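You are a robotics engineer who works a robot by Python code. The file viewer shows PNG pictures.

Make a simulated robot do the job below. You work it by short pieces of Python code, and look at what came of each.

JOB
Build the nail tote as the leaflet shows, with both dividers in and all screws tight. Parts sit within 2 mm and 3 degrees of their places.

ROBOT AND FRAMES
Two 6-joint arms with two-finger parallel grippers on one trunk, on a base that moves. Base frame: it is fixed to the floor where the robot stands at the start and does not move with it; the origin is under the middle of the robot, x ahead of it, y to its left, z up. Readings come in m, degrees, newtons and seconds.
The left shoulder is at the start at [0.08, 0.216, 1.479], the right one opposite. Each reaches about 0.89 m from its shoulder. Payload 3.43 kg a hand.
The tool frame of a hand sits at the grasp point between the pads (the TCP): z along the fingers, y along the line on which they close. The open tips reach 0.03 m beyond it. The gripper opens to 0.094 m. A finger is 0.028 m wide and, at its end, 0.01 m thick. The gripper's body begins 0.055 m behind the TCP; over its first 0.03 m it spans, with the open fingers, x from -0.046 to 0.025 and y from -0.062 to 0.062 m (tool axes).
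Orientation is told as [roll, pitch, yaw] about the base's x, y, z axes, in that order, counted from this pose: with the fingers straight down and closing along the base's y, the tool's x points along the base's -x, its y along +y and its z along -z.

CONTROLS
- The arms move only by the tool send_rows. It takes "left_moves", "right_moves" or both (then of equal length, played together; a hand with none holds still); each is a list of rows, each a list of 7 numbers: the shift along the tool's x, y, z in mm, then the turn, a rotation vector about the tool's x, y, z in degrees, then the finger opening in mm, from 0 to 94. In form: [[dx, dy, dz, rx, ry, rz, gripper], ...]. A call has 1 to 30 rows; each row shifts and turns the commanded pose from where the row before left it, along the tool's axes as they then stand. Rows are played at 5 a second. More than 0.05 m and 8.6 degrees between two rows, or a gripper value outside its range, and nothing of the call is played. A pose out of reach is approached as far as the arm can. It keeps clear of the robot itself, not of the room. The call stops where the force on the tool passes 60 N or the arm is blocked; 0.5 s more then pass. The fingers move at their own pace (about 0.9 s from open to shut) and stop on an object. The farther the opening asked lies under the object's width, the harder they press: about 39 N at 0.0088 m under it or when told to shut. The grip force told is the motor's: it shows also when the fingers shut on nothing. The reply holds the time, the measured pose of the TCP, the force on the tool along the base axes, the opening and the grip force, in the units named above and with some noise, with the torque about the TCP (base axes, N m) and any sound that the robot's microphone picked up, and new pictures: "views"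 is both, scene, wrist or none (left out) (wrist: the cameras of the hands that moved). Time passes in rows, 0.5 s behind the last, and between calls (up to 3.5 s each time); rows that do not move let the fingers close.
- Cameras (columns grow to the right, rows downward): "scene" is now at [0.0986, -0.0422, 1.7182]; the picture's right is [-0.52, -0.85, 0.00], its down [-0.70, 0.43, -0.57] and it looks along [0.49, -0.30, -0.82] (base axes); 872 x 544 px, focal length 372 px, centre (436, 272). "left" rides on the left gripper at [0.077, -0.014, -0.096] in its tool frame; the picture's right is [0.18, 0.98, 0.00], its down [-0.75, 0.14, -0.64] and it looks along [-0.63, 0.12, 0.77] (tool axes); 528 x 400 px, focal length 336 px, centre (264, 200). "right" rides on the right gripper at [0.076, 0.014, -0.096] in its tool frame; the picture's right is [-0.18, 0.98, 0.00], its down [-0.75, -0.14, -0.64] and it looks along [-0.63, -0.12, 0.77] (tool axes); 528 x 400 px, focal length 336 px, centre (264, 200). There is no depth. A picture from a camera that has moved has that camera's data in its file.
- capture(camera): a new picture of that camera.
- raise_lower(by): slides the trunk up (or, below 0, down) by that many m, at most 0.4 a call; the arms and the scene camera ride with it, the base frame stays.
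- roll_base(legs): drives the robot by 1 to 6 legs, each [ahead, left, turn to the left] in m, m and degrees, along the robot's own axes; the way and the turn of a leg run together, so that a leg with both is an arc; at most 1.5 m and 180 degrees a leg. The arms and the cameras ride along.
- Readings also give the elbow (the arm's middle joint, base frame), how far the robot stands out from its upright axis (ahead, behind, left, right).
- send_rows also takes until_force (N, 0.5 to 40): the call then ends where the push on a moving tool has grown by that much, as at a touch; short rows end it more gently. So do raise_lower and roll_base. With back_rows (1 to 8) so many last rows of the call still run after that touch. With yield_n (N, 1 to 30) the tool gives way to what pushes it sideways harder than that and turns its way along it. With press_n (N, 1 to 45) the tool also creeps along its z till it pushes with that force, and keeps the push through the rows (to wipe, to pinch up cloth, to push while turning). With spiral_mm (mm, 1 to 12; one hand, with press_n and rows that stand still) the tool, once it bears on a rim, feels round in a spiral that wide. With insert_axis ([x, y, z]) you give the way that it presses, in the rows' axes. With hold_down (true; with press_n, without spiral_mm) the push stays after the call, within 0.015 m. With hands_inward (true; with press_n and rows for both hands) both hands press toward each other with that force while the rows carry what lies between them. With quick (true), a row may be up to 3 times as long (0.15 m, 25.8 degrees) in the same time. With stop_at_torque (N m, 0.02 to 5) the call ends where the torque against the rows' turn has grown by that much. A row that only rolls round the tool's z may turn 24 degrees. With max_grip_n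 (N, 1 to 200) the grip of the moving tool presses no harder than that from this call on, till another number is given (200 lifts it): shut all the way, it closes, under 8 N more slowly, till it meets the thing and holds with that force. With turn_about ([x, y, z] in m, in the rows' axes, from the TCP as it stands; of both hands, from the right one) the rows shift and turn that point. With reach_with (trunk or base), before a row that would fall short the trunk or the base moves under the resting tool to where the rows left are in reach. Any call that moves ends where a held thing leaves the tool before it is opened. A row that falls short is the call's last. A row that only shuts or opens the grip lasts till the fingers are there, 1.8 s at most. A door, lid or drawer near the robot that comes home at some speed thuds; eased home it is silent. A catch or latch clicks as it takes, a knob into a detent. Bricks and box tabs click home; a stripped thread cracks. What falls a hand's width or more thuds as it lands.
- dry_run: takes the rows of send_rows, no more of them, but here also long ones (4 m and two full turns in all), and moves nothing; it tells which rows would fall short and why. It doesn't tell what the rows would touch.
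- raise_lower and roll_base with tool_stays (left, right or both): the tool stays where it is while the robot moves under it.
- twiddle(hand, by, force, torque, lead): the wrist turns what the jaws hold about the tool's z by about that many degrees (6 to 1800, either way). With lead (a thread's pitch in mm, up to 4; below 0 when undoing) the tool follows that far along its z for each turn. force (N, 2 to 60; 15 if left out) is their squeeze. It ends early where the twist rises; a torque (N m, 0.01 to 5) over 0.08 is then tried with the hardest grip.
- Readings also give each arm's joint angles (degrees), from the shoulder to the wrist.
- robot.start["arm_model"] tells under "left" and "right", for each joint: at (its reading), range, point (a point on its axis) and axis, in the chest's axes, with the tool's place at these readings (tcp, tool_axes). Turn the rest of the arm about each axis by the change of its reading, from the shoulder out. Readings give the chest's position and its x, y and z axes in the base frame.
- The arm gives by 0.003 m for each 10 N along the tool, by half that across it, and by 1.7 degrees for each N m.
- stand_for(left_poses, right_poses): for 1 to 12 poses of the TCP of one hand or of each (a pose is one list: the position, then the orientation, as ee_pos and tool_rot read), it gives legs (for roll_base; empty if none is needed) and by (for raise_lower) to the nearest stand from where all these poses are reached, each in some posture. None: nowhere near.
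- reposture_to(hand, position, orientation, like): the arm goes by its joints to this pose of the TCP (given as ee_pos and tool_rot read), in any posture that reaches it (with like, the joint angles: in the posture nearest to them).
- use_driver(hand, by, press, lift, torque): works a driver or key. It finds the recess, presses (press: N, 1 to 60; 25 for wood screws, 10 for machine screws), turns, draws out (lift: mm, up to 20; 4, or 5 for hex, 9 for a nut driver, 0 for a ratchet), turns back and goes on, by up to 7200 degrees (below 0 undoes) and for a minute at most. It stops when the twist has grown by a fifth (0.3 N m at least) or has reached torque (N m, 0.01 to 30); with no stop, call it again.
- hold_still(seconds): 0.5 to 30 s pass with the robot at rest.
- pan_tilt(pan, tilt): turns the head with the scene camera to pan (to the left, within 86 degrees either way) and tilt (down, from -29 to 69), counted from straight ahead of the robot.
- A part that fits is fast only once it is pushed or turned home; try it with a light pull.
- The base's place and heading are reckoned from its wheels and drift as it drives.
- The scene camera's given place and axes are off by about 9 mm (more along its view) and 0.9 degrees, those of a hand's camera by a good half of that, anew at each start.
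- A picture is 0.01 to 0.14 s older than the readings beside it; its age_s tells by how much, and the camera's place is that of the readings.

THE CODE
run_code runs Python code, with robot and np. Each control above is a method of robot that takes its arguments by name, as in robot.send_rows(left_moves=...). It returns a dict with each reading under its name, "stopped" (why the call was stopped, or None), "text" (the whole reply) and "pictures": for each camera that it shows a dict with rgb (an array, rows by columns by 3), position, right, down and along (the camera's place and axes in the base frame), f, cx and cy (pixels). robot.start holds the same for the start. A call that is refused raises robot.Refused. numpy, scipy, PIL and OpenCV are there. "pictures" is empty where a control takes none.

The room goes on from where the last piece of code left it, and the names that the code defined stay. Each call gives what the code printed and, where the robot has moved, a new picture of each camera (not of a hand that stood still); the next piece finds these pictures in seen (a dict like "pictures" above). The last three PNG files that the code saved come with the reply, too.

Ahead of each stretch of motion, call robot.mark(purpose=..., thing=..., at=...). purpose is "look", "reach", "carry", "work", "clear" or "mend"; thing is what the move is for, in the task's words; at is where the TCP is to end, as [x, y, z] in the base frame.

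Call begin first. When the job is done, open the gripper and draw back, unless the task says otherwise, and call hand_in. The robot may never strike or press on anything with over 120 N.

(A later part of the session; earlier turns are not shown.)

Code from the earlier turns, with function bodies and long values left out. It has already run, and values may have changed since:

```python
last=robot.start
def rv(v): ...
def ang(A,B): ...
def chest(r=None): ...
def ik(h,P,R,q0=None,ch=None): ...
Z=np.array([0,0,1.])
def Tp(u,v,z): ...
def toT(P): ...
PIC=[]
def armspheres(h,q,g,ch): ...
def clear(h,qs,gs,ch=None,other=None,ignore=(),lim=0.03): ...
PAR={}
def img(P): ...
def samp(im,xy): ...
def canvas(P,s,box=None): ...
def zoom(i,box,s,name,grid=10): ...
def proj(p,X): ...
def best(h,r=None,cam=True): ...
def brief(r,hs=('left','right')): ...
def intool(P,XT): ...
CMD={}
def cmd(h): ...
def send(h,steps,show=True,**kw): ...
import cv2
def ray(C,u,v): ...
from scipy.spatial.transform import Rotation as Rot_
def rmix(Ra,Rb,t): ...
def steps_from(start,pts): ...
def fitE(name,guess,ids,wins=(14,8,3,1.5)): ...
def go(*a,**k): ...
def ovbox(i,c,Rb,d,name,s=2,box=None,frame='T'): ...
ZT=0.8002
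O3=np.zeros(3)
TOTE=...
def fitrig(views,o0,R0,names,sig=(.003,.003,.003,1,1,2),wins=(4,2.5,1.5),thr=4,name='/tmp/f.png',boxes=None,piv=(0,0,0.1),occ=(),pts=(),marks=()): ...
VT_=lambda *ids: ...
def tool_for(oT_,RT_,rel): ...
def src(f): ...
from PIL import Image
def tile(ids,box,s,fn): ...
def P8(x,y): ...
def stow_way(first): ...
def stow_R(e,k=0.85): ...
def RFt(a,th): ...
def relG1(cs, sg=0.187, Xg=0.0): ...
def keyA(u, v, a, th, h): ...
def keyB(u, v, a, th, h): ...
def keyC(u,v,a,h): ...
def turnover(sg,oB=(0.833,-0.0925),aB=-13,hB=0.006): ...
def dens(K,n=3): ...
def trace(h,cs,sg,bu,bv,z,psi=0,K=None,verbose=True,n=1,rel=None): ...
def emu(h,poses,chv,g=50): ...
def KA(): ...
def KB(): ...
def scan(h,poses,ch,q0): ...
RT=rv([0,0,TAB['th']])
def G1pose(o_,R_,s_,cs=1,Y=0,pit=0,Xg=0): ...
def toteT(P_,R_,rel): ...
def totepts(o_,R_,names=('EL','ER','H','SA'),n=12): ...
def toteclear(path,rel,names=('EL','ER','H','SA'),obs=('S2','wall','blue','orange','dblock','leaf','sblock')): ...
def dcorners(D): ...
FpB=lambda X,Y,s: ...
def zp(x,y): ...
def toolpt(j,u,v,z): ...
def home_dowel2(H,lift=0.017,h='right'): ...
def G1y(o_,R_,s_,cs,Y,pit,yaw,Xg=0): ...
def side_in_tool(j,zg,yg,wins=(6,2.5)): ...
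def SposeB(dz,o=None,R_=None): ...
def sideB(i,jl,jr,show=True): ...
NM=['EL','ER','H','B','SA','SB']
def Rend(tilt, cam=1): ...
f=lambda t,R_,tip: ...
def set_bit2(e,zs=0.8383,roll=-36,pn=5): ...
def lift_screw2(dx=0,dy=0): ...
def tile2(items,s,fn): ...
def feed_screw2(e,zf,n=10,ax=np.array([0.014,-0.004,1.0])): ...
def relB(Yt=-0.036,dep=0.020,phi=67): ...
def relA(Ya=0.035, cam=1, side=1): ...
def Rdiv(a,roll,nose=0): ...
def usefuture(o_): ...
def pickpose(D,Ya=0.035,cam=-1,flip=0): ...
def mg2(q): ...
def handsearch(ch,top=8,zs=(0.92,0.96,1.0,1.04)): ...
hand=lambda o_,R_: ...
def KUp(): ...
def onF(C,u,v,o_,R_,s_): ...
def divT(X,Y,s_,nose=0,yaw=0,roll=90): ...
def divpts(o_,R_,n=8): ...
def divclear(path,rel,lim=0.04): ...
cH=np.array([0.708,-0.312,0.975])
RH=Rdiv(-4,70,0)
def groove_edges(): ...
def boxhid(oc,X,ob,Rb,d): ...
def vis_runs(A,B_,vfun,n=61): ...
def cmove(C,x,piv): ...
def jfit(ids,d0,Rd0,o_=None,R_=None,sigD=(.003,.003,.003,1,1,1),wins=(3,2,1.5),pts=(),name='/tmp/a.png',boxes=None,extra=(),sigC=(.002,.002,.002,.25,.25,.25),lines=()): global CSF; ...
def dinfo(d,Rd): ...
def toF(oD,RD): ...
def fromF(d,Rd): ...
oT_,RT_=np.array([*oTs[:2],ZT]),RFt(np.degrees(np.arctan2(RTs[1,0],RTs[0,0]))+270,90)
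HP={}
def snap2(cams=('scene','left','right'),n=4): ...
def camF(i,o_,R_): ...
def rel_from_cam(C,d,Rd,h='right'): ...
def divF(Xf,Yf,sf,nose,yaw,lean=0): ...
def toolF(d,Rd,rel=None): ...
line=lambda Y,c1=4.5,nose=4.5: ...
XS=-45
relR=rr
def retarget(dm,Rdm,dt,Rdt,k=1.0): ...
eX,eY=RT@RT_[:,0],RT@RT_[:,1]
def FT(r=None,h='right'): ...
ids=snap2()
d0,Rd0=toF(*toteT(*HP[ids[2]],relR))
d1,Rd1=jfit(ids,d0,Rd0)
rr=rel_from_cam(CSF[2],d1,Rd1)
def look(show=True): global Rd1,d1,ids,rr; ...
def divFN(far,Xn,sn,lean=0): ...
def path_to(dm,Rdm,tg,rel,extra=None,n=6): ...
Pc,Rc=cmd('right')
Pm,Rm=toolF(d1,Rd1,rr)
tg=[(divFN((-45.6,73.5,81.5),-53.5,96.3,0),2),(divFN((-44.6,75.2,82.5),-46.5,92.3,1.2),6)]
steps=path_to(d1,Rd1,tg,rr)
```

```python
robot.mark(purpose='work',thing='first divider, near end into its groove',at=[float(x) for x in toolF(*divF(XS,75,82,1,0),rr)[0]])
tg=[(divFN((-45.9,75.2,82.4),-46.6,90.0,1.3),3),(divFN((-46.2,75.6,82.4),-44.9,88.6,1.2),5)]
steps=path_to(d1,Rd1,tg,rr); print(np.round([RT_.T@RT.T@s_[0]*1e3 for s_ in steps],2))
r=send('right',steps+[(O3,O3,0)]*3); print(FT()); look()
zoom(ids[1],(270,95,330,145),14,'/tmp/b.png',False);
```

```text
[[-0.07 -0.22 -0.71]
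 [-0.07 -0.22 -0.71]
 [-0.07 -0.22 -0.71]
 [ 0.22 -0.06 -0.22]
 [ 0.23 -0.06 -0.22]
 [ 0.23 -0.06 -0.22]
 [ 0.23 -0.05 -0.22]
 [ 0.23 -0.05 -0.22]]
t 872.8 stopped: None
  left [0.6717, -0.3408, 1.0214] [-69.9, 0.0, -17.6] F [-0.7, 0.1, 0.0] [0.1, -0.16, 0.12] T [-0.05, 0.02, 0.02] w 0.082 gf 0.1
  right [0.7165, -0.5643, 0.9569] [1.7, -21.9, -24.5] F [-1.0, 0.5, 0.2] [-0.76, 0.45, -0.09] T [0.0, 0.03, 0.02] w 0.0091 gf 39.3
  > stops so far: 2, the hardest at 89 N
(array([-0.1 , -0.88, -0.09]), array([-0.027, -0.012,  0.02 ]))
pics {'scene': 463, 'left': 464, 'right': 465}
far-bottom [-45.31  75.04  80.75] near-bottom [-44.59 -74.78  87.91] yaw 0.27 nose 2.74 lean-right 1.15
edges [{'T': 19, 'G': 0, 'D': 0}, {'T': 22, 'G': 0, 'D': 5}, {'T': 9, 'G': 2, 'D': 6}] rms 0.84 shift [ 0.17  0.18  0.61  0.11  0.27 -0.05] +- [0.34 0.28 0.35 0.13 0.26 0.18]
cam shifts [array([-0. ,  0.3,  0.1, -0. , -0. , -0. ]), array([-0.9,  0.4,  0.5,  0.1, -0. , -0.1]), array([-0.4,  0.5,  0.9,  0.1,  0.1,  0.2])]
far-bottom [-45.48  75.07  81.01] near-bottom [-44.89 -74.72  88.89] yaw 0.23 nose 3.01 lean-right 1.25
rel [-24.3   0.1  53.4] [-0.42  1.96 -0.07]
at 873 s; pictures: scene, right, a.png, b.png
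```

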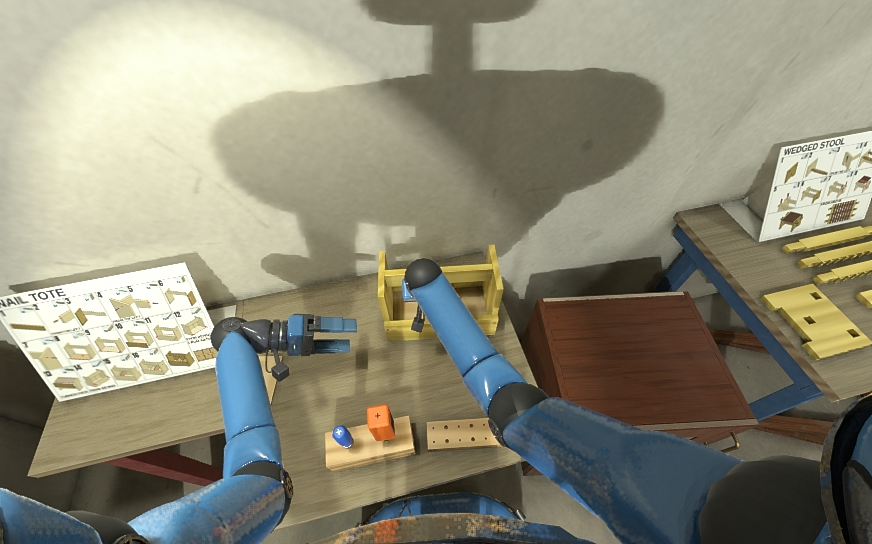

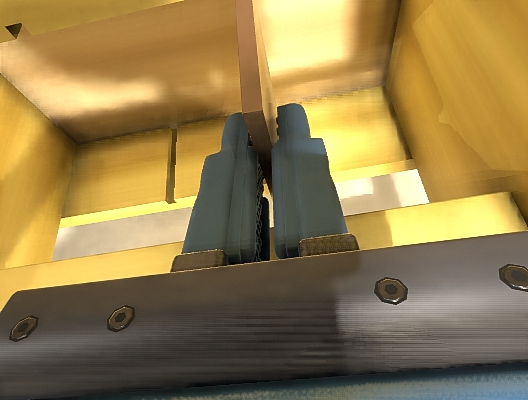

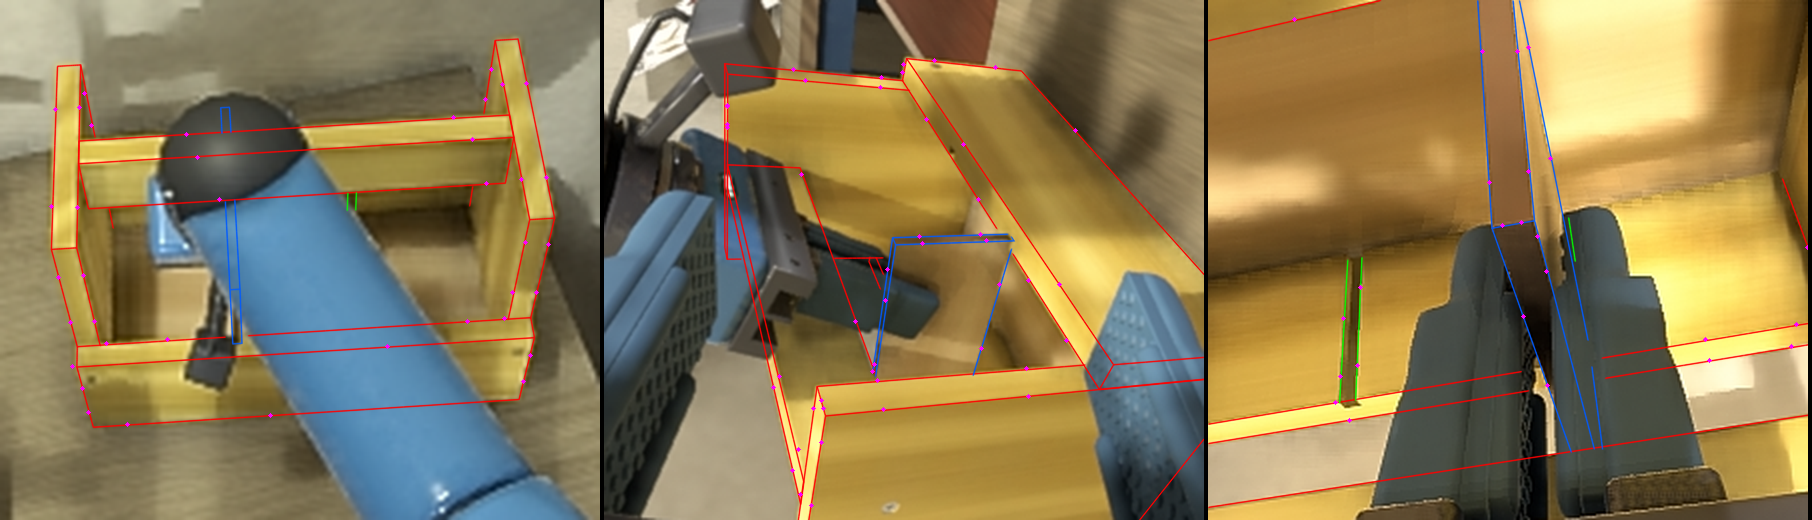

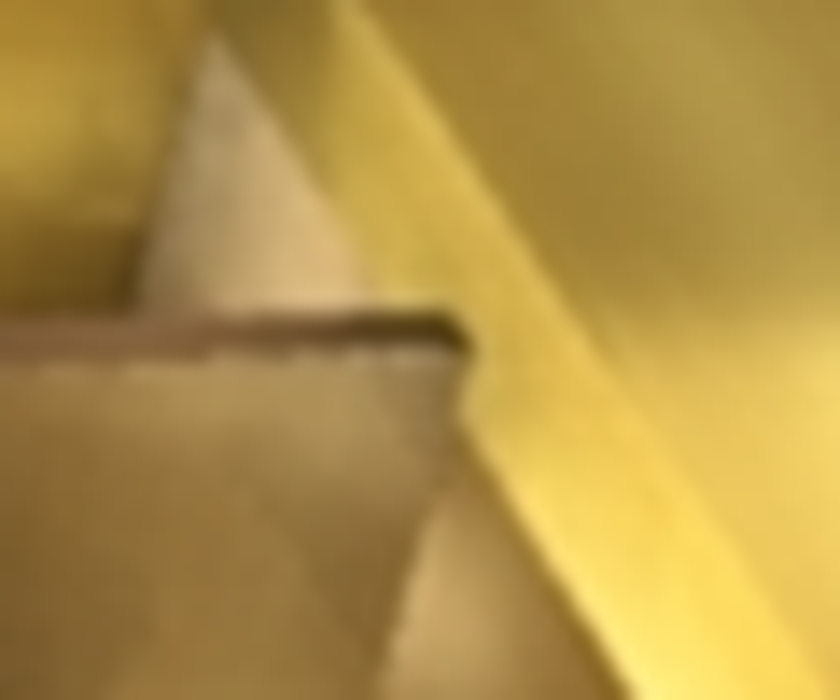

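```python
P_,R_=toolF(*divF(-45,75,18,0,0),rr); q=ik('right',P_,R_,np.array(last['right_joint angles'])); print(q.round(0),clear('right',[q],[9],lim=0.03))
tg=[(divFN((-45.6,74.9,77.5),-45.2,79.5,0.3),3),(divFN((-45.6,74.9,73),-45.2,73.4,0),2),(divFN((-45.6,74.9,23),-45.2,23.2,0),10),(divFN((-45.6,74.9,13),-45.2,13.2,0),6)]
steps=path_to(d1,Rd1,tg,rr)
robot.mark(purpose='work',thing='first divider, down its grooves',at=[float(x) for x in P_])
r=send('right',steps,until_force=6); print(FT())
ids=snap2(); d0,Rd0=toF(*toteT(*HP[ids[2]],rr)); dinfo(d0,Rd0)
d1,Rd1=jfit(ids,d0,Rd0); dinfo(d1,Rd1)
```

```text
[-26.  27.   0.  49. -13. -54.  32.] {'f_ER': (0.028, 'body', 0), 'f_H': (0.022, 'body', 0), 'f_SA': (0.011, 'fingerb', 0)}
t 877.3 stopped: None
  left [0.6713, -0.3407, 1.0216] [-69.8, -0.1, -17.7] F [0.4, -0.2, -0.6]  T [0.01, -0.02, 0.01] w 0.082 gf 0.0
  right [0.7123, -0.5617, 0.8859] [0.3, -25.2, -24.1] F [-0.2, 0.0, 3.0]  T [0.01, 0.1, -0.02] w 0.0091 gf 38.5
  > stops so far: 2, the hardest at 89 N
(array([ 0.08, -0.18,  3.  ]), array([-0.095, -0.031, -0.02 ]))
pics {'scene': 466, 'left': 467, 'right': 468}
far-bottom [-44.57  74.72  15.87] near-bottom [-44.6  -75.28  15.27] yaw -0.01 nose -0.23 lean-right -0.17
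edges [{'T': 18, 'G': 0, 'D': 0}, {'T': 21, 'G': 2, 'D': 1}, {'T': 4, 'G': 2, 'D': 1}] rms 0.51 shift [-0.    0.83  0.61 -0.04  0.12  0.11] +- [3.   0.7  0.57 0.98 0.87 0.38]
cam shifts [array([ 0.1,  0. , -0. , -0.1, -0. ,  0. ]), array([-0.8,  0.3,  0.5,  0. , -0. ,  0.1]), array([-0.7,  1.1,  0.1, -0. ,  0.1,  0.2])]
far-bottom [-45.53  74.65  16.31] near-bottom [-45.27 -75.35  16.04] yaw 0.10 nose -0.10 lean-right -0.21
at 877 s; pictures: scene, right, a.png
```

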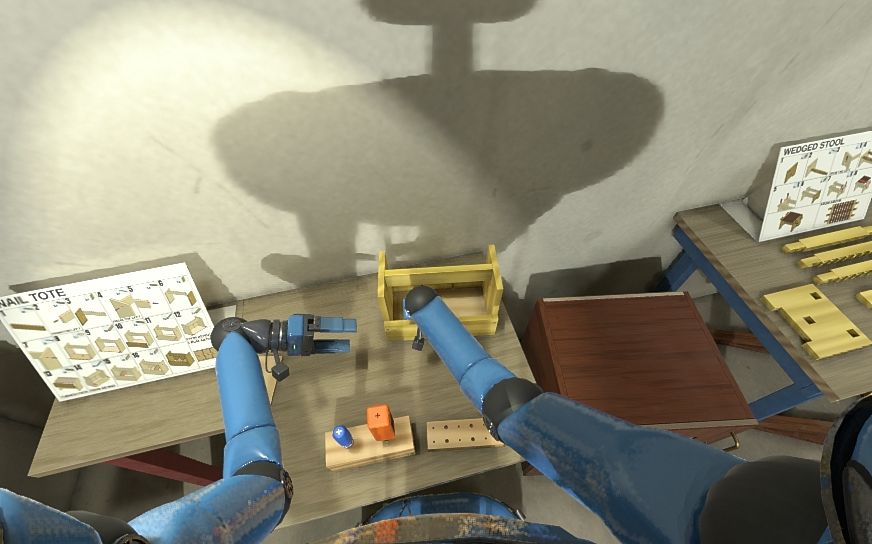

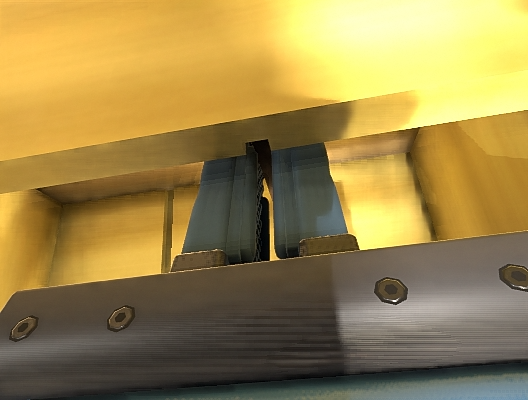

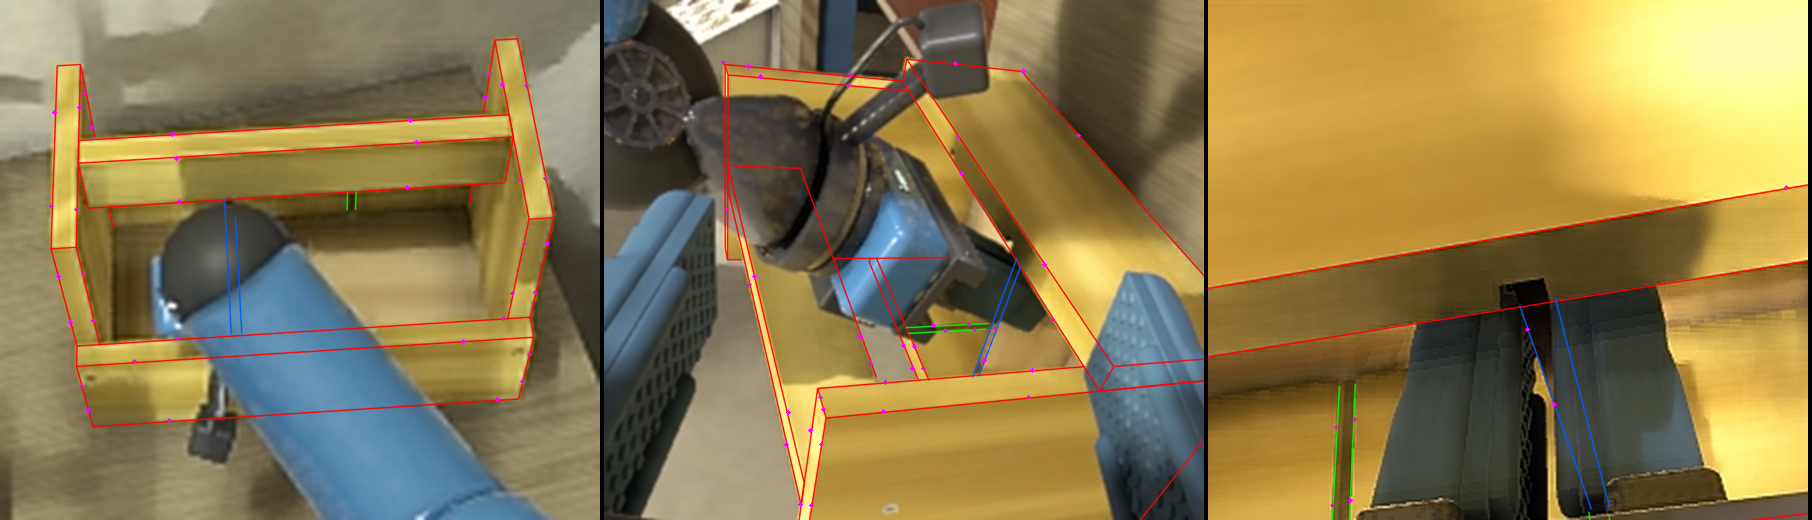

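```python
def onY(C,u,v,Y):
    o,d=ray(C,u,v); return o+d*(Y-o[1])/d[1]
def onX(C,u,v,X):
    o,d=ray(C,u,v); return o+d*(X-o[0])/d[0]
CS_last=CSF
_=jfit([460,461,462],*divFN((-45.28,74.46,82.43),-46.66,92.77,1.37),name=None); C=CSF[2]
def scanplane(i,C,fun,ss):
    im=img(PIC[i]).mean(2); out=[]
    for s_ in ss:
        uv=proj(C,fun(s_)); out.append(samp(im[...,None],uv[None])[0].mean())
    return np.array(out)
ss=np.arange(8,26,1.0)
print('far face',dict(zip(ss,scanplane(462,C,lambda s_:np.array([[x,0.070,s_*1e-3] for x in np.linspace(0.06,0.12,30)]),ss).round(0))))
print('end face',dict(zip(ss,scanplane(462,C,lambda s_:np.array([[0.135,y,s_*1e-3] for y in np.linspace(0.0,0.06,30)]),ss).round(0))))
zoom(462,(40,70,240,230),6,'/tmp/a.png',False);
```

```text
edges [{'T': 19, 'G': 0, 'D': 0}, {'T': 22, 'G': 0, 'D': 5}, {'T': 9, 'G': 2, 'D': 6}] rms 0.82 shift [ 0.01  0.03  0.04 -0.02 -0.05  0.04] +- [0.34 0.27 0.34 0.13 0.27 0.18]
cam shifts [array([-0.1,  0.2, -0. , -0. , -0. ,  0. ]), array([-0.9,  0.5,  0.5,  0.1, -0. , -0.1]), array([-1.3,  0.6,  0.2,  0.2,  0.2,  0.1])]
Traceback (most recent call last):
  File "code472", line 13, in <module>
    print('far face',dict(zip(ss,scanplane(462,C,lambda s_:np.array([[x,0.070,s_*1e-3] for x in np.linspace(0.06,0.12,30)]),ss).round(0))))
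                                 ~~~~~~~~~^^^^^^^^^^^^^^^^^^^^^^^^^^^^^^^^^^^^^^^^^^^^^^^^^^^^^^^^^^^^^^^^^^^^^^^^^^^^^^^^^^^^^
  File "code472", line 10, in scanplane
    uv=proj(C,fun(s_)); out.append(samp(im[...,None],uv[None])[0].mean())
                                   ~~~~^^^^^^^^^^^^^^^^^^^^^^^
  File "code21", line 4, in samp
    return np.stack([map_coordinates(im[...,c],[xy[...,1]-0.5,xy[...,0]-0.5],order=1,mode='nearest') for c in range(3)],-1)
                                     ~~^^^^^^^
IndexError: index 1 is out of bounds for axis 2 with size 1
at 877 s; pictures: none, as the robot has not moved
```

```python
def scanplane(i,C,fun,ss):
    im=img(PIC[i]); return np.array([samp(im,proj(C,fun(s_))).mean(0) for s_ in ss])
for nm,fun in (('far face',lambda s_:np.array([[x,0.070,s_*1e-3] for x in np.linspace(0.06,0.12,30)])),('end face',lambda s_:np.array([[0.135,y,s_*1e-3] for y in np.linspace(0.0,0.06,30)]))):
    v=scanplane(462,C,fun,ss); print(nm); print(np.column_stack([ss,v.round(0),(v[:,2]/v[:,0]).round(2)]))
zoom(462,(40,70,240,230),6,'/tmp/a.png',False);
```

```text
far face
[[  8.    89.    64.    27.     0.31]
 [  9.    87.    63.    27.     0.31]
 [ 10.    86.    62.    27.     0.31]
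 [ 11.    85.    62.    27.     0.32]
 [ 12.    83.    61.    28.     0.34]
 [ 13.    79.    58.    27.     0.34]
 [ 14.    73.    53.    23.     0.32]
 [ 15.    69.    50.    21.     0.3 ]
 [ 16.    65.    46.    15.     0.24]
 [ 17.    74.    52.    18.     0.24]
 [ 18.    84.    61.    21.     0.25]
 [ 19.    89.    63.    20.     0.22]
 [ 20.    93.    66.    21.     0.22]
 [ 21.    95.    68.    21.     0.22]
 [ 22.    97.    70.    21.     0.22]
 [ 23.   102.    73.    24.     0.23]
 [ 24.   107.    77.    26.     0.24]
 [ 25.   111.    80.    27.     0.25]]
end face
[[  8.   180.   145.    93.     0.52]
 [  9.   176.   143.    91.     0.52]
 [ 10.   171.   138.    88.     0.51]
 [ 11.   166.   134.    85.     0.51]
 [ 12.   160.   129.    82.     0.51]
 [ 13.   153.   124.    78.     0.51]
 [ 14.   146.   118.    73.     0.5 ]
 [ 15.   142.   114.    71.     0.5 ]
 [ 16.   140.   112.    68.     0.48]
 [ 17.   120.    93.    45.     0.37]
 [ 18.   114.    86.    34.     0.29]
 [ 19.   119.    90.    34.     0.29]
 [ 20.   123.    93.    35.     0.29]
 [ 21.   125.    94.    35.     0.28]
 [ 22.   128.    96.    36.     0.28]
 [ 23.   131.    99.    37.     0.28]
 [ 24.   135.   102.    38.     0.28]
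 [ 25.   139.   105.    39.     0.28]]
at 877 s; pictures: a.png
```

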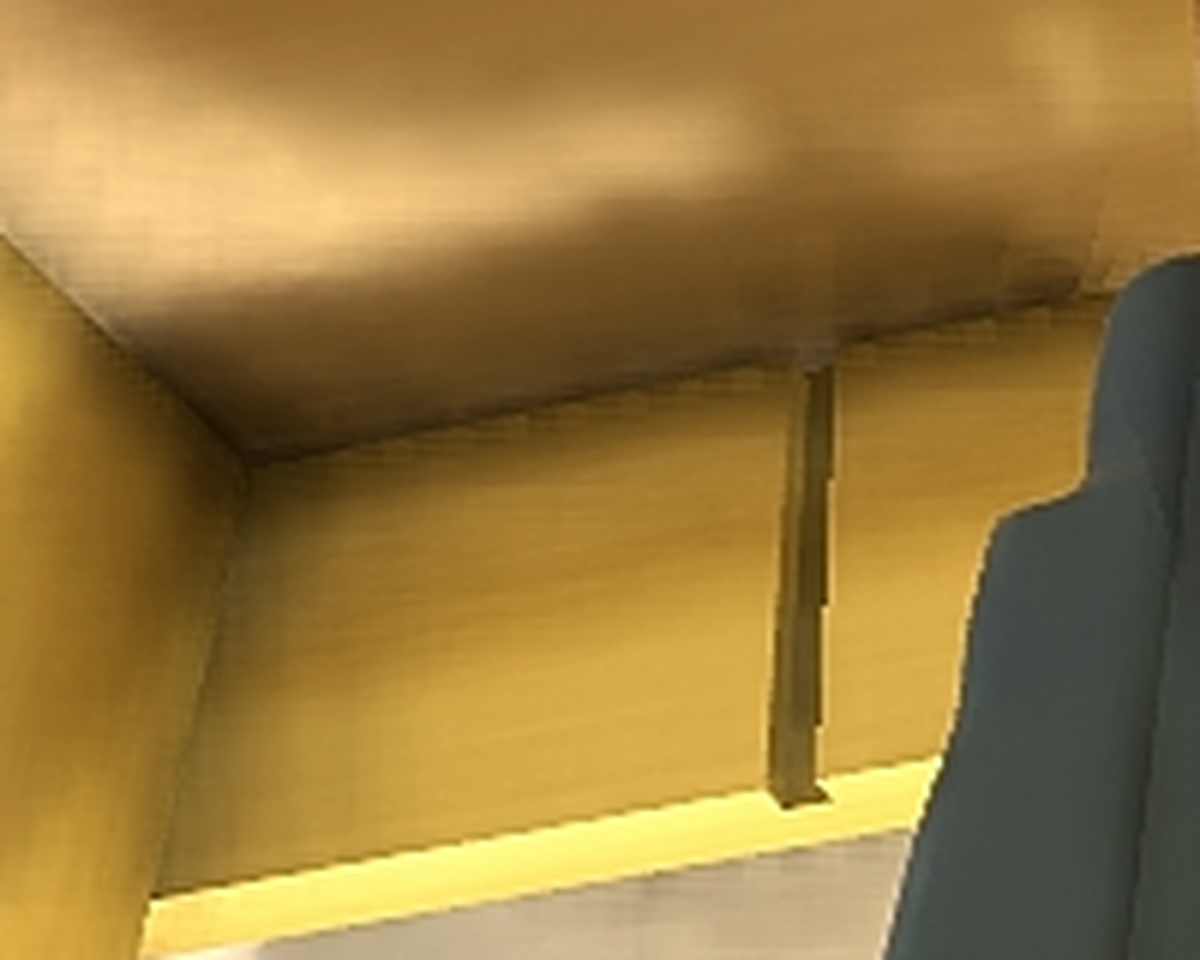

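```python
TOTE['B']=(np.array([0,0,0.0133]),TOTE['B'][1]); TOTE['D1']=(np.array([-0.045,0,0.0483]),np.array([0.006,0.150,0.064]))
pR,RRc=best('right')
robot.mark(purpose='clear',thing='first divider',at=[float(x) for x in pR-RRc[:,2]*0.09])
r=send('right',[(O3,O3,28)]); CMD.clear()
ids=snap2(); d1,Rd1=jfit(ids,*divF(-45.3,75,16.3,0,0),sigD=(.0005,.001,.003,0.3,1,0.3),name='/tmp/a.png'); dinfo(d1,Rd1)
pR,RRc=best('right'); pL,RLc=best('left')
Pk,Rk=pickpose(PAR['DsL'])
PRh,RRh=tool_for(cH,RH,relB())
WL=[(Tp(0.765,-0.02,0.99),rmix(RLc,Rk,0.65),82),(Pk+Z*0.075,Rk,82),(Pk+Z*0.028,Rk,82)]
WR=[(pR-RRc[:,2]*0.075,RRc,30),(PRh-RRh[:,2]*0.052,RRh,34)]
pp=go(left=WL,right=WR,blend=0.45,dry=True)
```

```text
t 878.5 stopped: None
  left [0.6714, -0.3407, 1.0216] [-69.9, -0.1, -17.7] F [0.0, 0.4, 0.7] [0.04, 0.35, 0.04] T [-0.02, 0.01, -0.04] w 0.082 gf 0.1
  right [0.7125, -0.5596, 0.8836] [0.3, -25.2, -24.1] F [-0.1, 0.0, 0.2] [-0.64, -0.12, 1.81] T [0.04, 0.03, -0.02] w 0.0284 gf 0.0
  > stops so far: 2, the hardest at 89 N
pics {'scene': 469, 'left': 470, 'right': 471}
edges [{'T': 18, 'G': 0, 'D': 0}, {'T': 21, 'G': 2, 'D': 2}, {'T': 4, 'G': 0, 'D': 2}] rms 0.89 shift [-0.   -0.14 -4.05  0.03  0.   -0.25] +- [0.5  0.51 0.56 0.3  0.81 0.2 ]
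cam shifts [array([ 0.1,  0. , -0.1, -0.1, -0. ,  0.1]), array([-0.8,  0.3,  0.5,  0.1, -0. ,  0.1]), array([-0.5,  0.7, -0.1,  0. ,  0.1,  0.1])]
far-bottom [-44.85  75.    12.25] near-bottom [-45.51 -75.    12.25] yaw -0.25 nose 0.00 lean-right 0.03
left rows 13 min margin 3.4 max step 9.8 end [ 27.  25.   0.  51.  -0. -76. -30.]
right rows 13 min margin 27.7 max step 8.4 end [-32.  -3.   0. 119.   6. -87.  32.]
  near: {'table': (0.027, 'finger', 12)}
  near: {'f_ER': (0.027, 'body', 0), 'f_H': (0.028, 'body', 0), 'f_SA': (0.007, 'fingerb', 0)}
every row is in reach
at 878 s; pictures: scene, right, a.png
```

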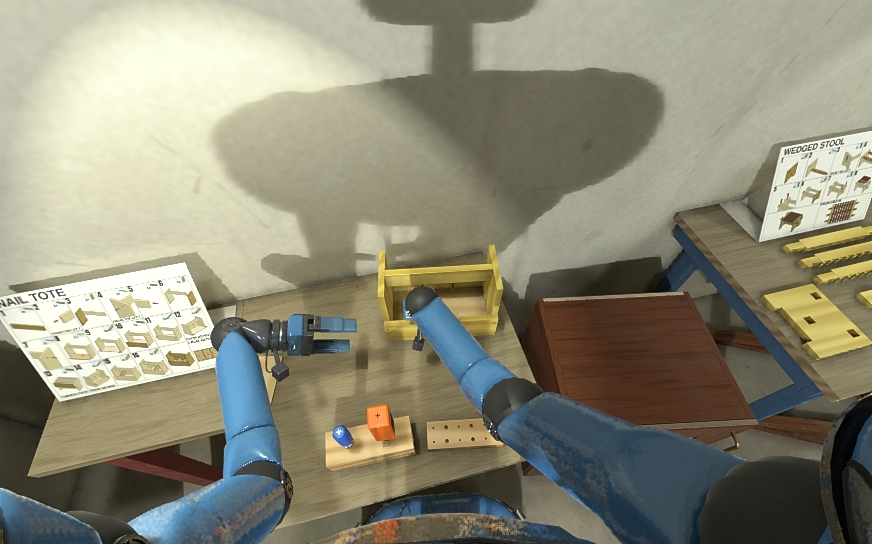

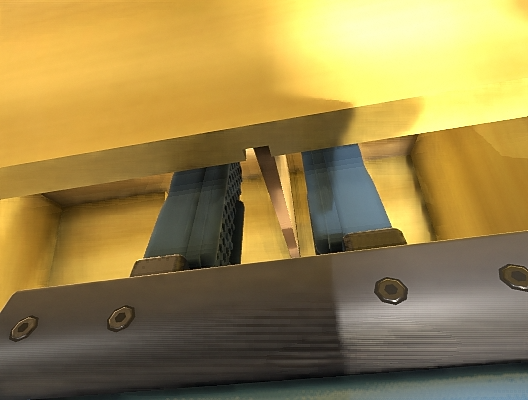

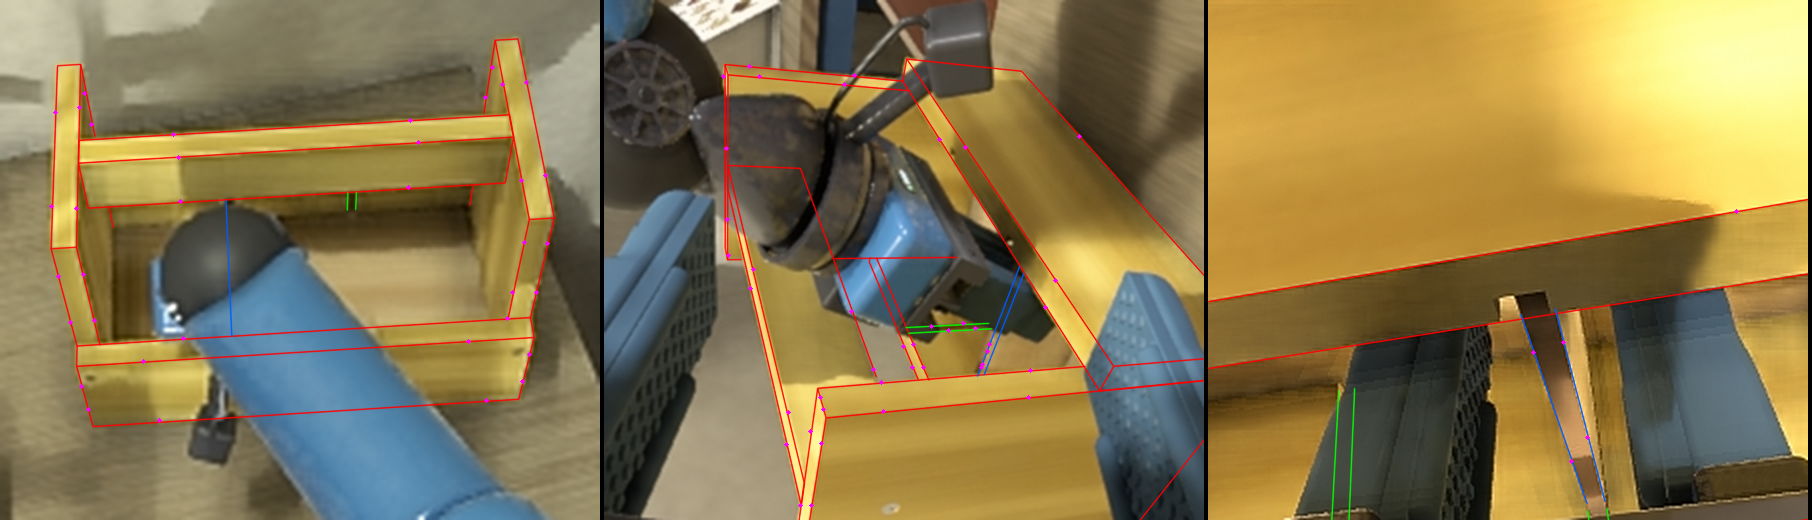

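```python
def ovF(i,C,segs,box,s,col=(255,0,0)):
    P=PIC[i]; im,off=canvas(dict(P,rgb=np.clip(img(P),0,255).astype(np.uint8)),s,box)
    for A,B_ in segs:
        X=np.array(A)*1e-3+np.outer(np.linspace(0,1,12),(np.array(B_)-A)*1e-3); X=X[(X-C['position'])@C['along']>0.02]
        if len(X)>1: cv2.polylines(im,[np.round((proj(C,X)-off)*s*16).astype(np.int32)],False,col,1,cv2.LINE_AA,4)
    return im
top=lambda X,s_=80.3:[((X+e,-70,s_),(X+e,70,s_)) for e in (-3,3)]
bx=(265,125,325,200)
Image.fromarray(np.hstack([ovF(470,CSF[1],[],bx,10),ovF(470,CSF[1],top(-45.3),bx,10),ovF(467,CSF[1],top(-45.3),bx,10)])).save('/tmp/a.png')
```

```text
at 878 s; pictures: a.png
```

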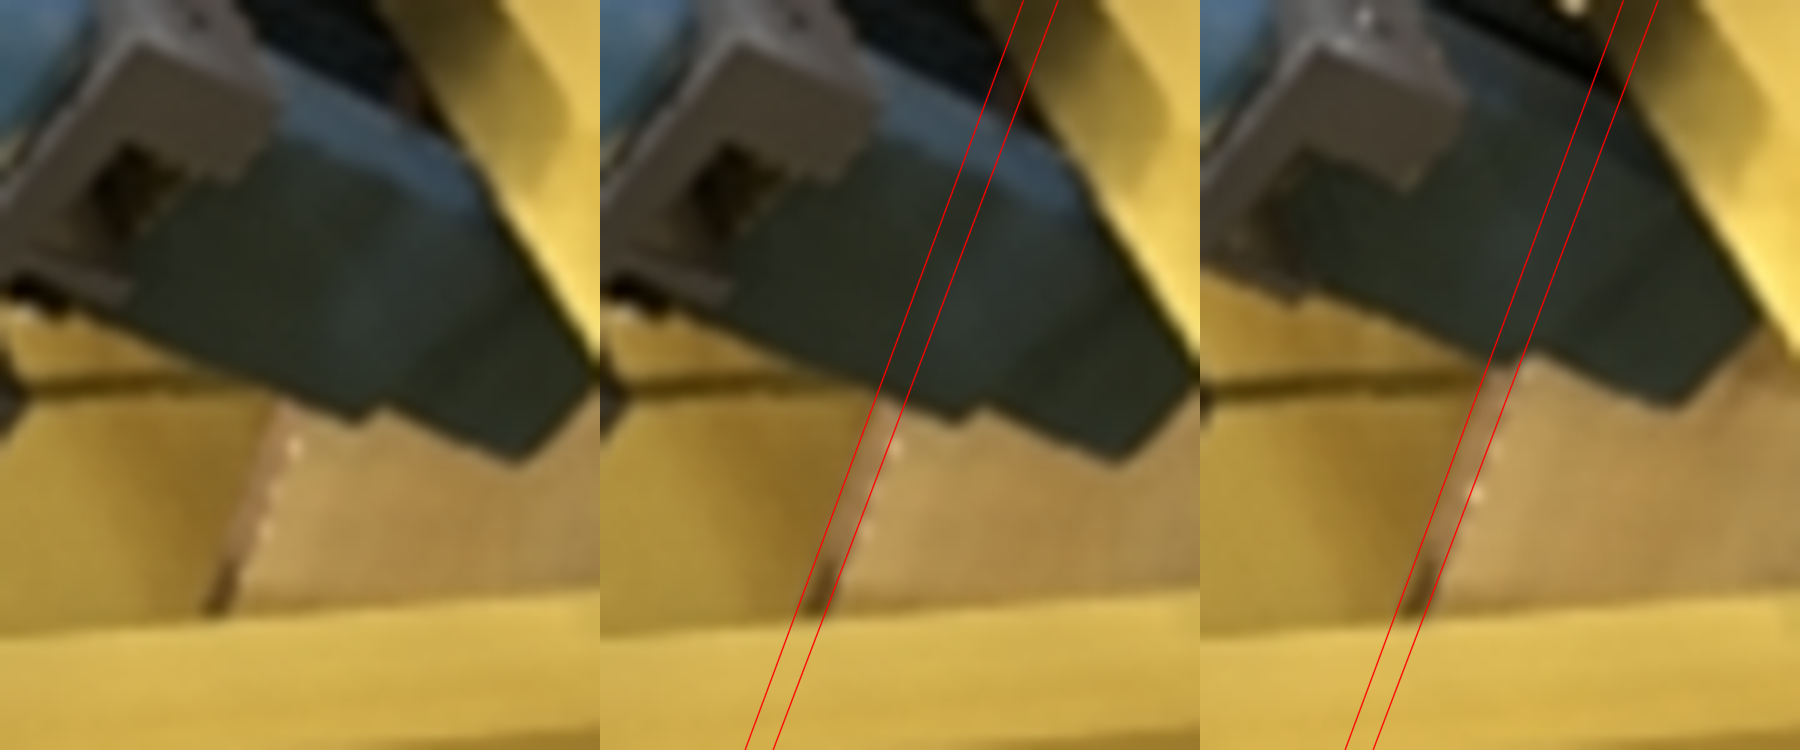

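```python
WL=[(Tp(0.765,-0.04,0.955),rmix(RLc,Rk,0.65),82),(Pk+Z*0.07,Rk,82),(Pk+Z*0.028,Rk,82)]
WR=[(pR-RRc[:,2]*0.075,RRc,30),(PRh-RRh[:,2]*0.052,RRh,34)]
robot.mark(purpose='reach',thing='second divider',at=[float(x) for x in Pk])
r=go(left=WL,right=WR,blend=0.45)
i0,j0,k0=snap2()
fD2=fitE('Dtmp',PAR['DsL'],[j0]).copy(); print(toT(best('left')[0]),toT(pickpose(fD2)[0]))
ovbox(j0,np.array([fD2[0],fD2[1],ZT+0.003]),rv([0,0,fD2[2]]),np.array([0.1505,0.064,0.006]),'/tmp/a.png')
zoom(i0,(365,235,515,365),6,'/tmp/b.png',False);
```

```text
left rows 12 min margin 6.7 max step 9.3 end [ 27.  25.   0.  51.  -0. -76. -30.]
right rows 12 min margin 27.7 max step 9.0 end [-32.  -3.   0. 119.   6. -87.  32.]
  near: {'table': (0.027, 'finger', 11)}
  near: {'f_ER': (0.027, 'body', 0), 'f_H': (0.028, 'body', 0), 'f_SA': (0.007, 'finger', 1)}
t 881.3 stopped: None
  left [0.7922, -0.1291, 0.8582] [-0.1, 0.1, -27.4] F [-0.3, 0.3, 0.7]  T [0.01, -0.02, 0.02] w 0.082 gf 0.1
  right [0.547, -0.4663, 1.0551] [21.3, -21.6, -25.9] F [0.3, 0.0, -0.1]  T [0.01, -0.01, -0.01] w 0.0331 gf 0.1
  > stops so far: 2, the hardest at 89 N
   left T [0.7959 0.048  0.8577] err mm [-1.5 -1.  -0. ] deg 0.35
   right T [ 0.6382 -0.3371  1.0555] err mm [-0.4 -0.2 -0.8] deg 0.27
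pics {'scene': 472, 'left': 473, 'right': 474}
rms 0.81
Dtmp [  0.7616   0.0565 -13.3557] +- [0.0001 0.0001 0.1064]
[0.7959 0.048  0.8577] [0.7957 0.0484 0.8297]
at 881 s; pictures: scene, right, left, a.png, b.png
```

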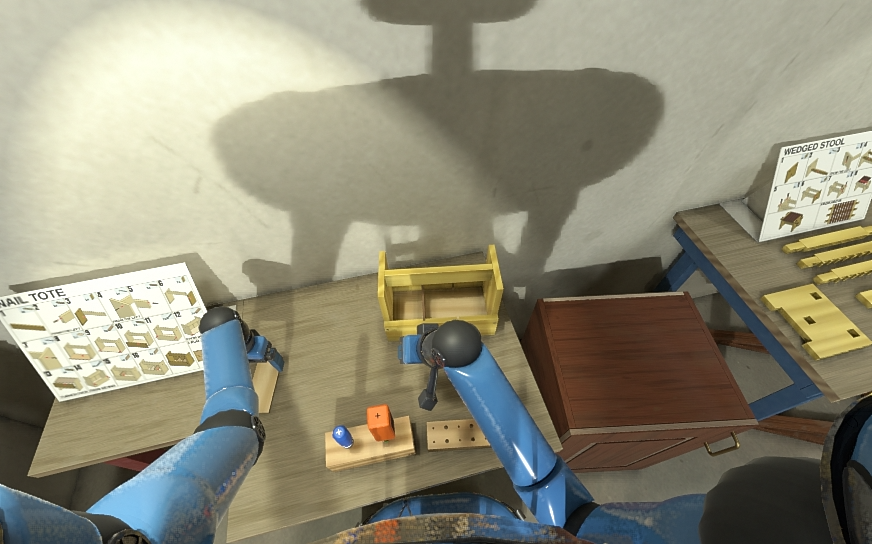

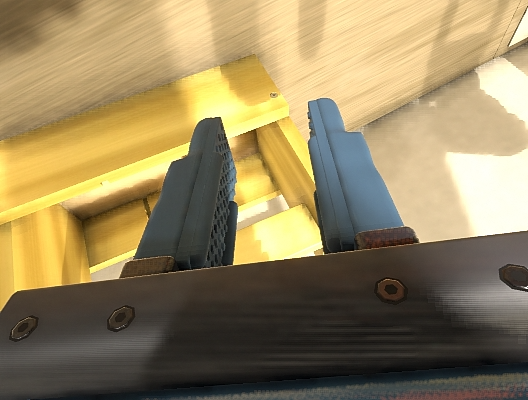

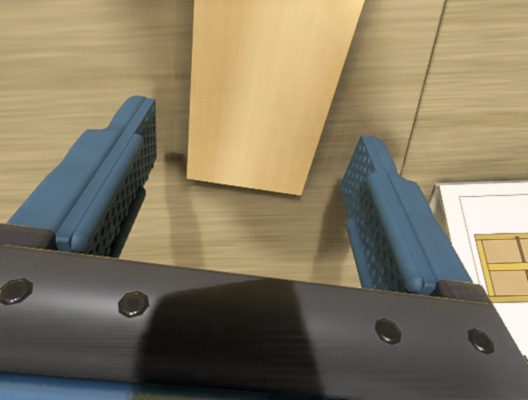

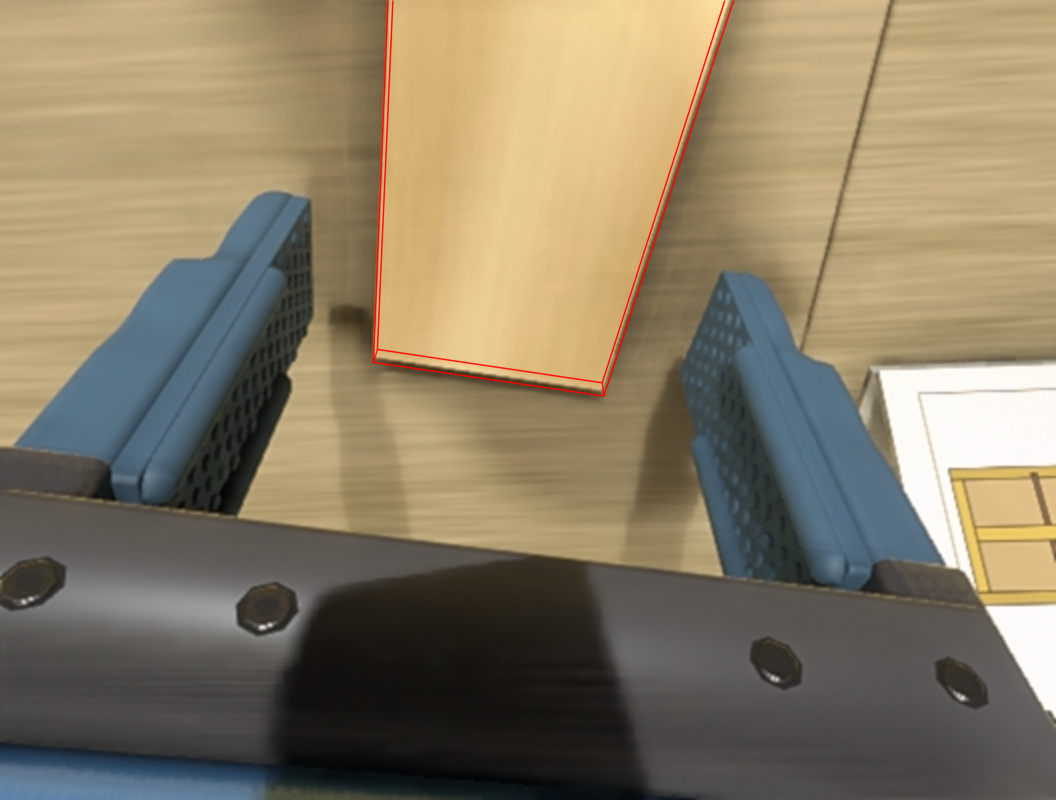

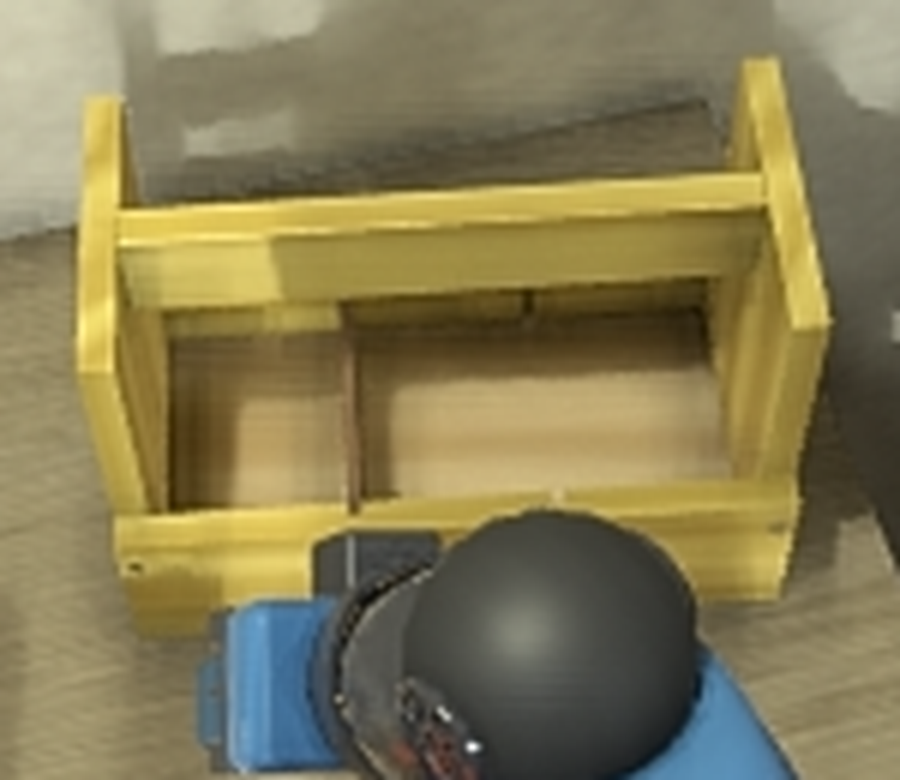

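```python
o1,R1=fitrig(VT_(i0),oT_,RT_,NM,sig=(.004,.004,.0005,0.2,0.2,2),name=None); print(o1,np.degrees(np.arctan2(R1[1,0],R1[0,0])))
Pk,Rk=pickpose(fD2); st=cmd('left'); p,R=best('left'); off=(st[0]-p)*[0.7,0.7,0]
pts=[(Pk+off+Z*0.014,Rk,78),(Pk+off+Z*0.005,Rk,76)]+[(Pk+off+Z*(0.003-0.002*k),Rk,76) for k in range(5)]
r=send('left',steps_from(st,pts),until_force=4)
print(toT(best('left')[0]),toT(Pk))
assert abs(toT(best('left')[0])[2]-0.8301)<0.0015
r=send('left',[(O3,O3,0)],max_grip_n=16)
CMD.pop('left',None); p,R=best('left')
j0,=snap2(('left',))
fD3=fitE('Dtmp',fD2,[j0]).copy()
relD2=(R.T@(Tp(fD3[0],fD3[1],ZT+0.003)-p),R.T@RT@Rdiv(fD3[2],0)); print(relD2[0],ang(relD2[1],relA(0.035,-1)[1]))
tile([433,j0],(150,150,350,250),4,'/tmp/a.png')
```

```text
edges [17] rms 0.37 shift mm/deg [ 0.09  0.02  0.02  0.07  0.01 -0.17] +- [0.29 0.42 0.46 0.17 0.16 0.19]
[ 0.859  -0.4414  0.8002] -100.33937233124743
t 883.5 stopped: stopped in row 6 (left hand): the force on the tool changed by as much as was asked; the commanded pose now lies on the row's line, as far along as the tool got
  left [0.7929, -0.1283, 0.8299] [0.0, 0.2, -27.4] F [0.2, -0.3, 0.4]  T [0.03, -0.01, 0.02] w 0.0762 gf 0.1
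  right [0.5479, -0.4658, 1.0568] [21.3, -21.6, -25.8] F [-0.6, 0.7, 0.7]  T [0.02, -0.02, -0.01] w 0.0331 gf 0.1
  > stops so far: 2, the hardest at 89 N
  > stopped in row 6 (left hand): the force on the tool changed by as much as was asked; the commanded pose now lies on the row's line, as far along as the tool got
[0.7969 0.0488 0.8306] [0.7957 0.0484 0.8297]
t 884.9 stopped: None
  left [0.7925, -0.1279, 0.8298] [0.0, 0.1, -27.1] F [-0.3, 0.6, 0.7] [-0.18, -0.15, 1.0] T [-0.03, 0.0, 0.01] w 0.063 gf 14.4
  right [0.5475, -0.466, 1.057] [21.3, -21.6, -25.9] F [-0.2, 0.2, 0.0] [-0.16, -0.12, -0.12] T [0.03, -0.02, 0.0] w 0.0331 gf 0.0
  > stops so far: 2, the hardest at 89 N
pics {'left': 475}
rms 0.38
Dtmp [  0.7628   0.0584 -13.0381] +- [0.0001 0.     0.0808]
[0.0346 0.0008 0.027 ] 0.3735366534908965
at 885 s; pictures: scene, left, a.png
```

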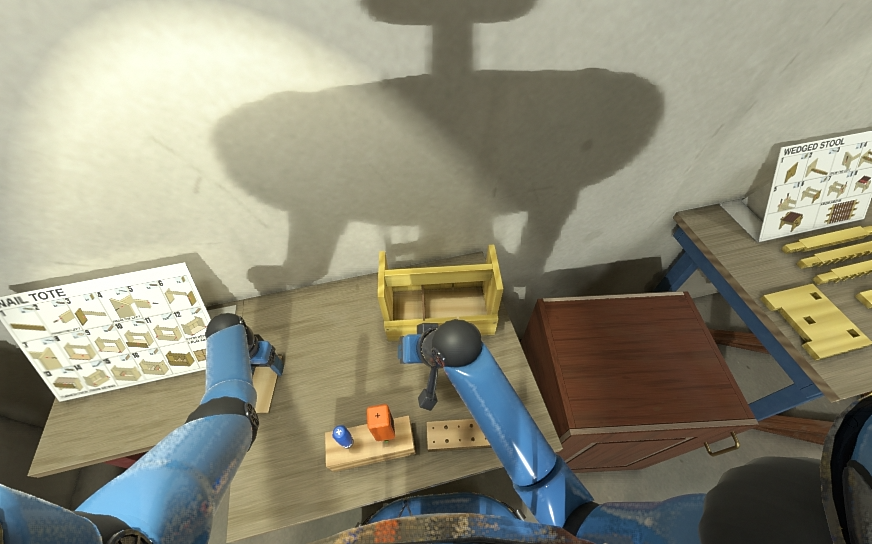

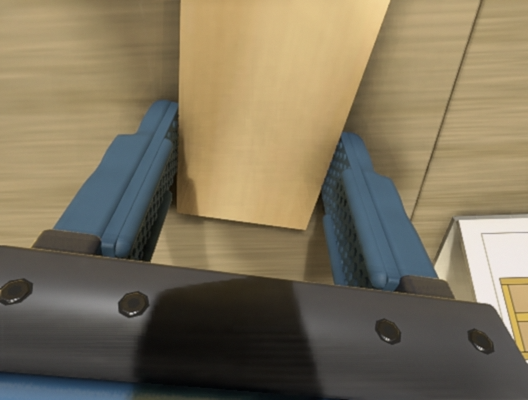

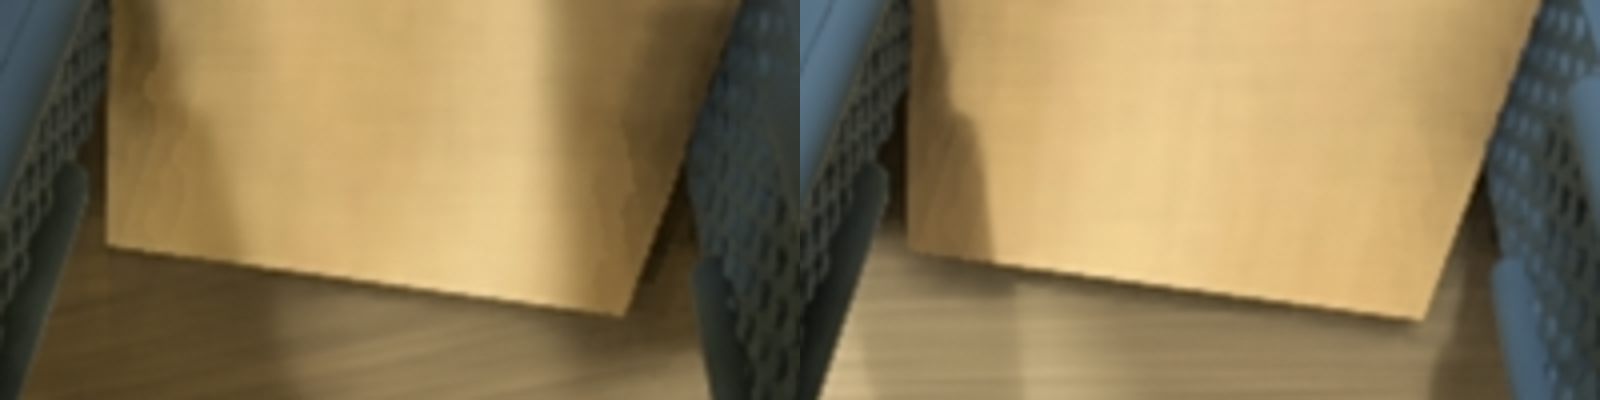

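```python
relD2=(np.array([0.0338,0,0.027]),relA(0.035,-1)[1])
PLh,RLh_=tool_for(cH,RH,relD2)
WL=[(p+Z*0.045,R,0),tool_for(np.array([0.715,-0.17,0.92]),Rdiv(-8,40),relD2)+(0,),tool_for(cH+[0,0.03,-0.014],Rdiv(-4,66),relD2)+(0,),(PLh,RLh_,0)]
pp=go(left=WL,blend=0.45,speed=0.85,dry=True); print(divclear(pp['left'],relD2))
S,nm_=armspheres('right',np.array(last['right_joint angles']),34,chest()); ST=np.array([toT(x) for x in S[:,:3]])
print(min((np.linalg.norm(divpts(*toteT(P_,R_,relD2),31)[:,None]-ST[None],axis=2)-S[:,3]).min() for P_,R_,g in pp['left']))
robot.mark(purpose='carry',thing='second divider, to the right hand',at=[float(x) for x in PLh])
r=go(left=WL,blend=0.45,speed=0.85,show=False); brief(r)
i0,j0,k0=snap2()
p,R=best('left'); oD,RD=toteT(p,R,relD2); print(oD)
oDf,RDf=fitrig(VT_(k0),oD,RD,['D'],sig=(.003,.003,.003,1.5,1.5,1.5),piv=(0,0,0),name='/tmp/a.png'); print(oDf)
pR,RRc=best('right'); print('pad point in R tool',intool(PIC[k0],oDf+RDf@[-0.04,0,0.022]),RRc.T@(Tp(*(oD+RD@[-0.04,0,0.022]))-pR))
```

```text
left rows 13 min margin 16.5 max step 10.3 end [  9.  13.   0.  67.  70. -90. -10.]
  near: {'table': (0.021, 'finger', 0)}
every row is in reach
{'table': (0.0207, 0), 'ext': (0.0263, 0), 'f_ER': (0.0306, 11)}
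0.029422995159662835
t 887.9 stopped: None
  left [0.6608, -0.4472, 0.9853] [-70.0, -0.1, -17.8] F [0.1, -0.8, -1.0]  T [0.04, -0.03, 0.03] w 0.063 gf 14.6
  right [0.5477, -0.4662, 1.0569] [21.3, -21.5, -25.9] F [-0.1, -0.4, 0.5]  T [0.02, -0.01, 0.0] w 0.0331 gf 0.0
  > stops so far: 2, the hardest at 89 N
pics {'scene': 476, 'left': 477, 'right': 478}
[ 0.7099 -0.3149  0.9759]
edges [7] rms 0.59 shift mm/deg [ 3.32 -0.77 -3.3  -0.07  0.11 -0.04] +- [1.43 0.17 1.75 0.17 0.76 0.1 ]
[ 0.7133 -0.3147  0.9725]
pad point in R tool [-0.0029 -0.0028  0.0737] [-0.0018 -0.0016  0.0699]
at 888 s; pictures: scene, left, a.png
```

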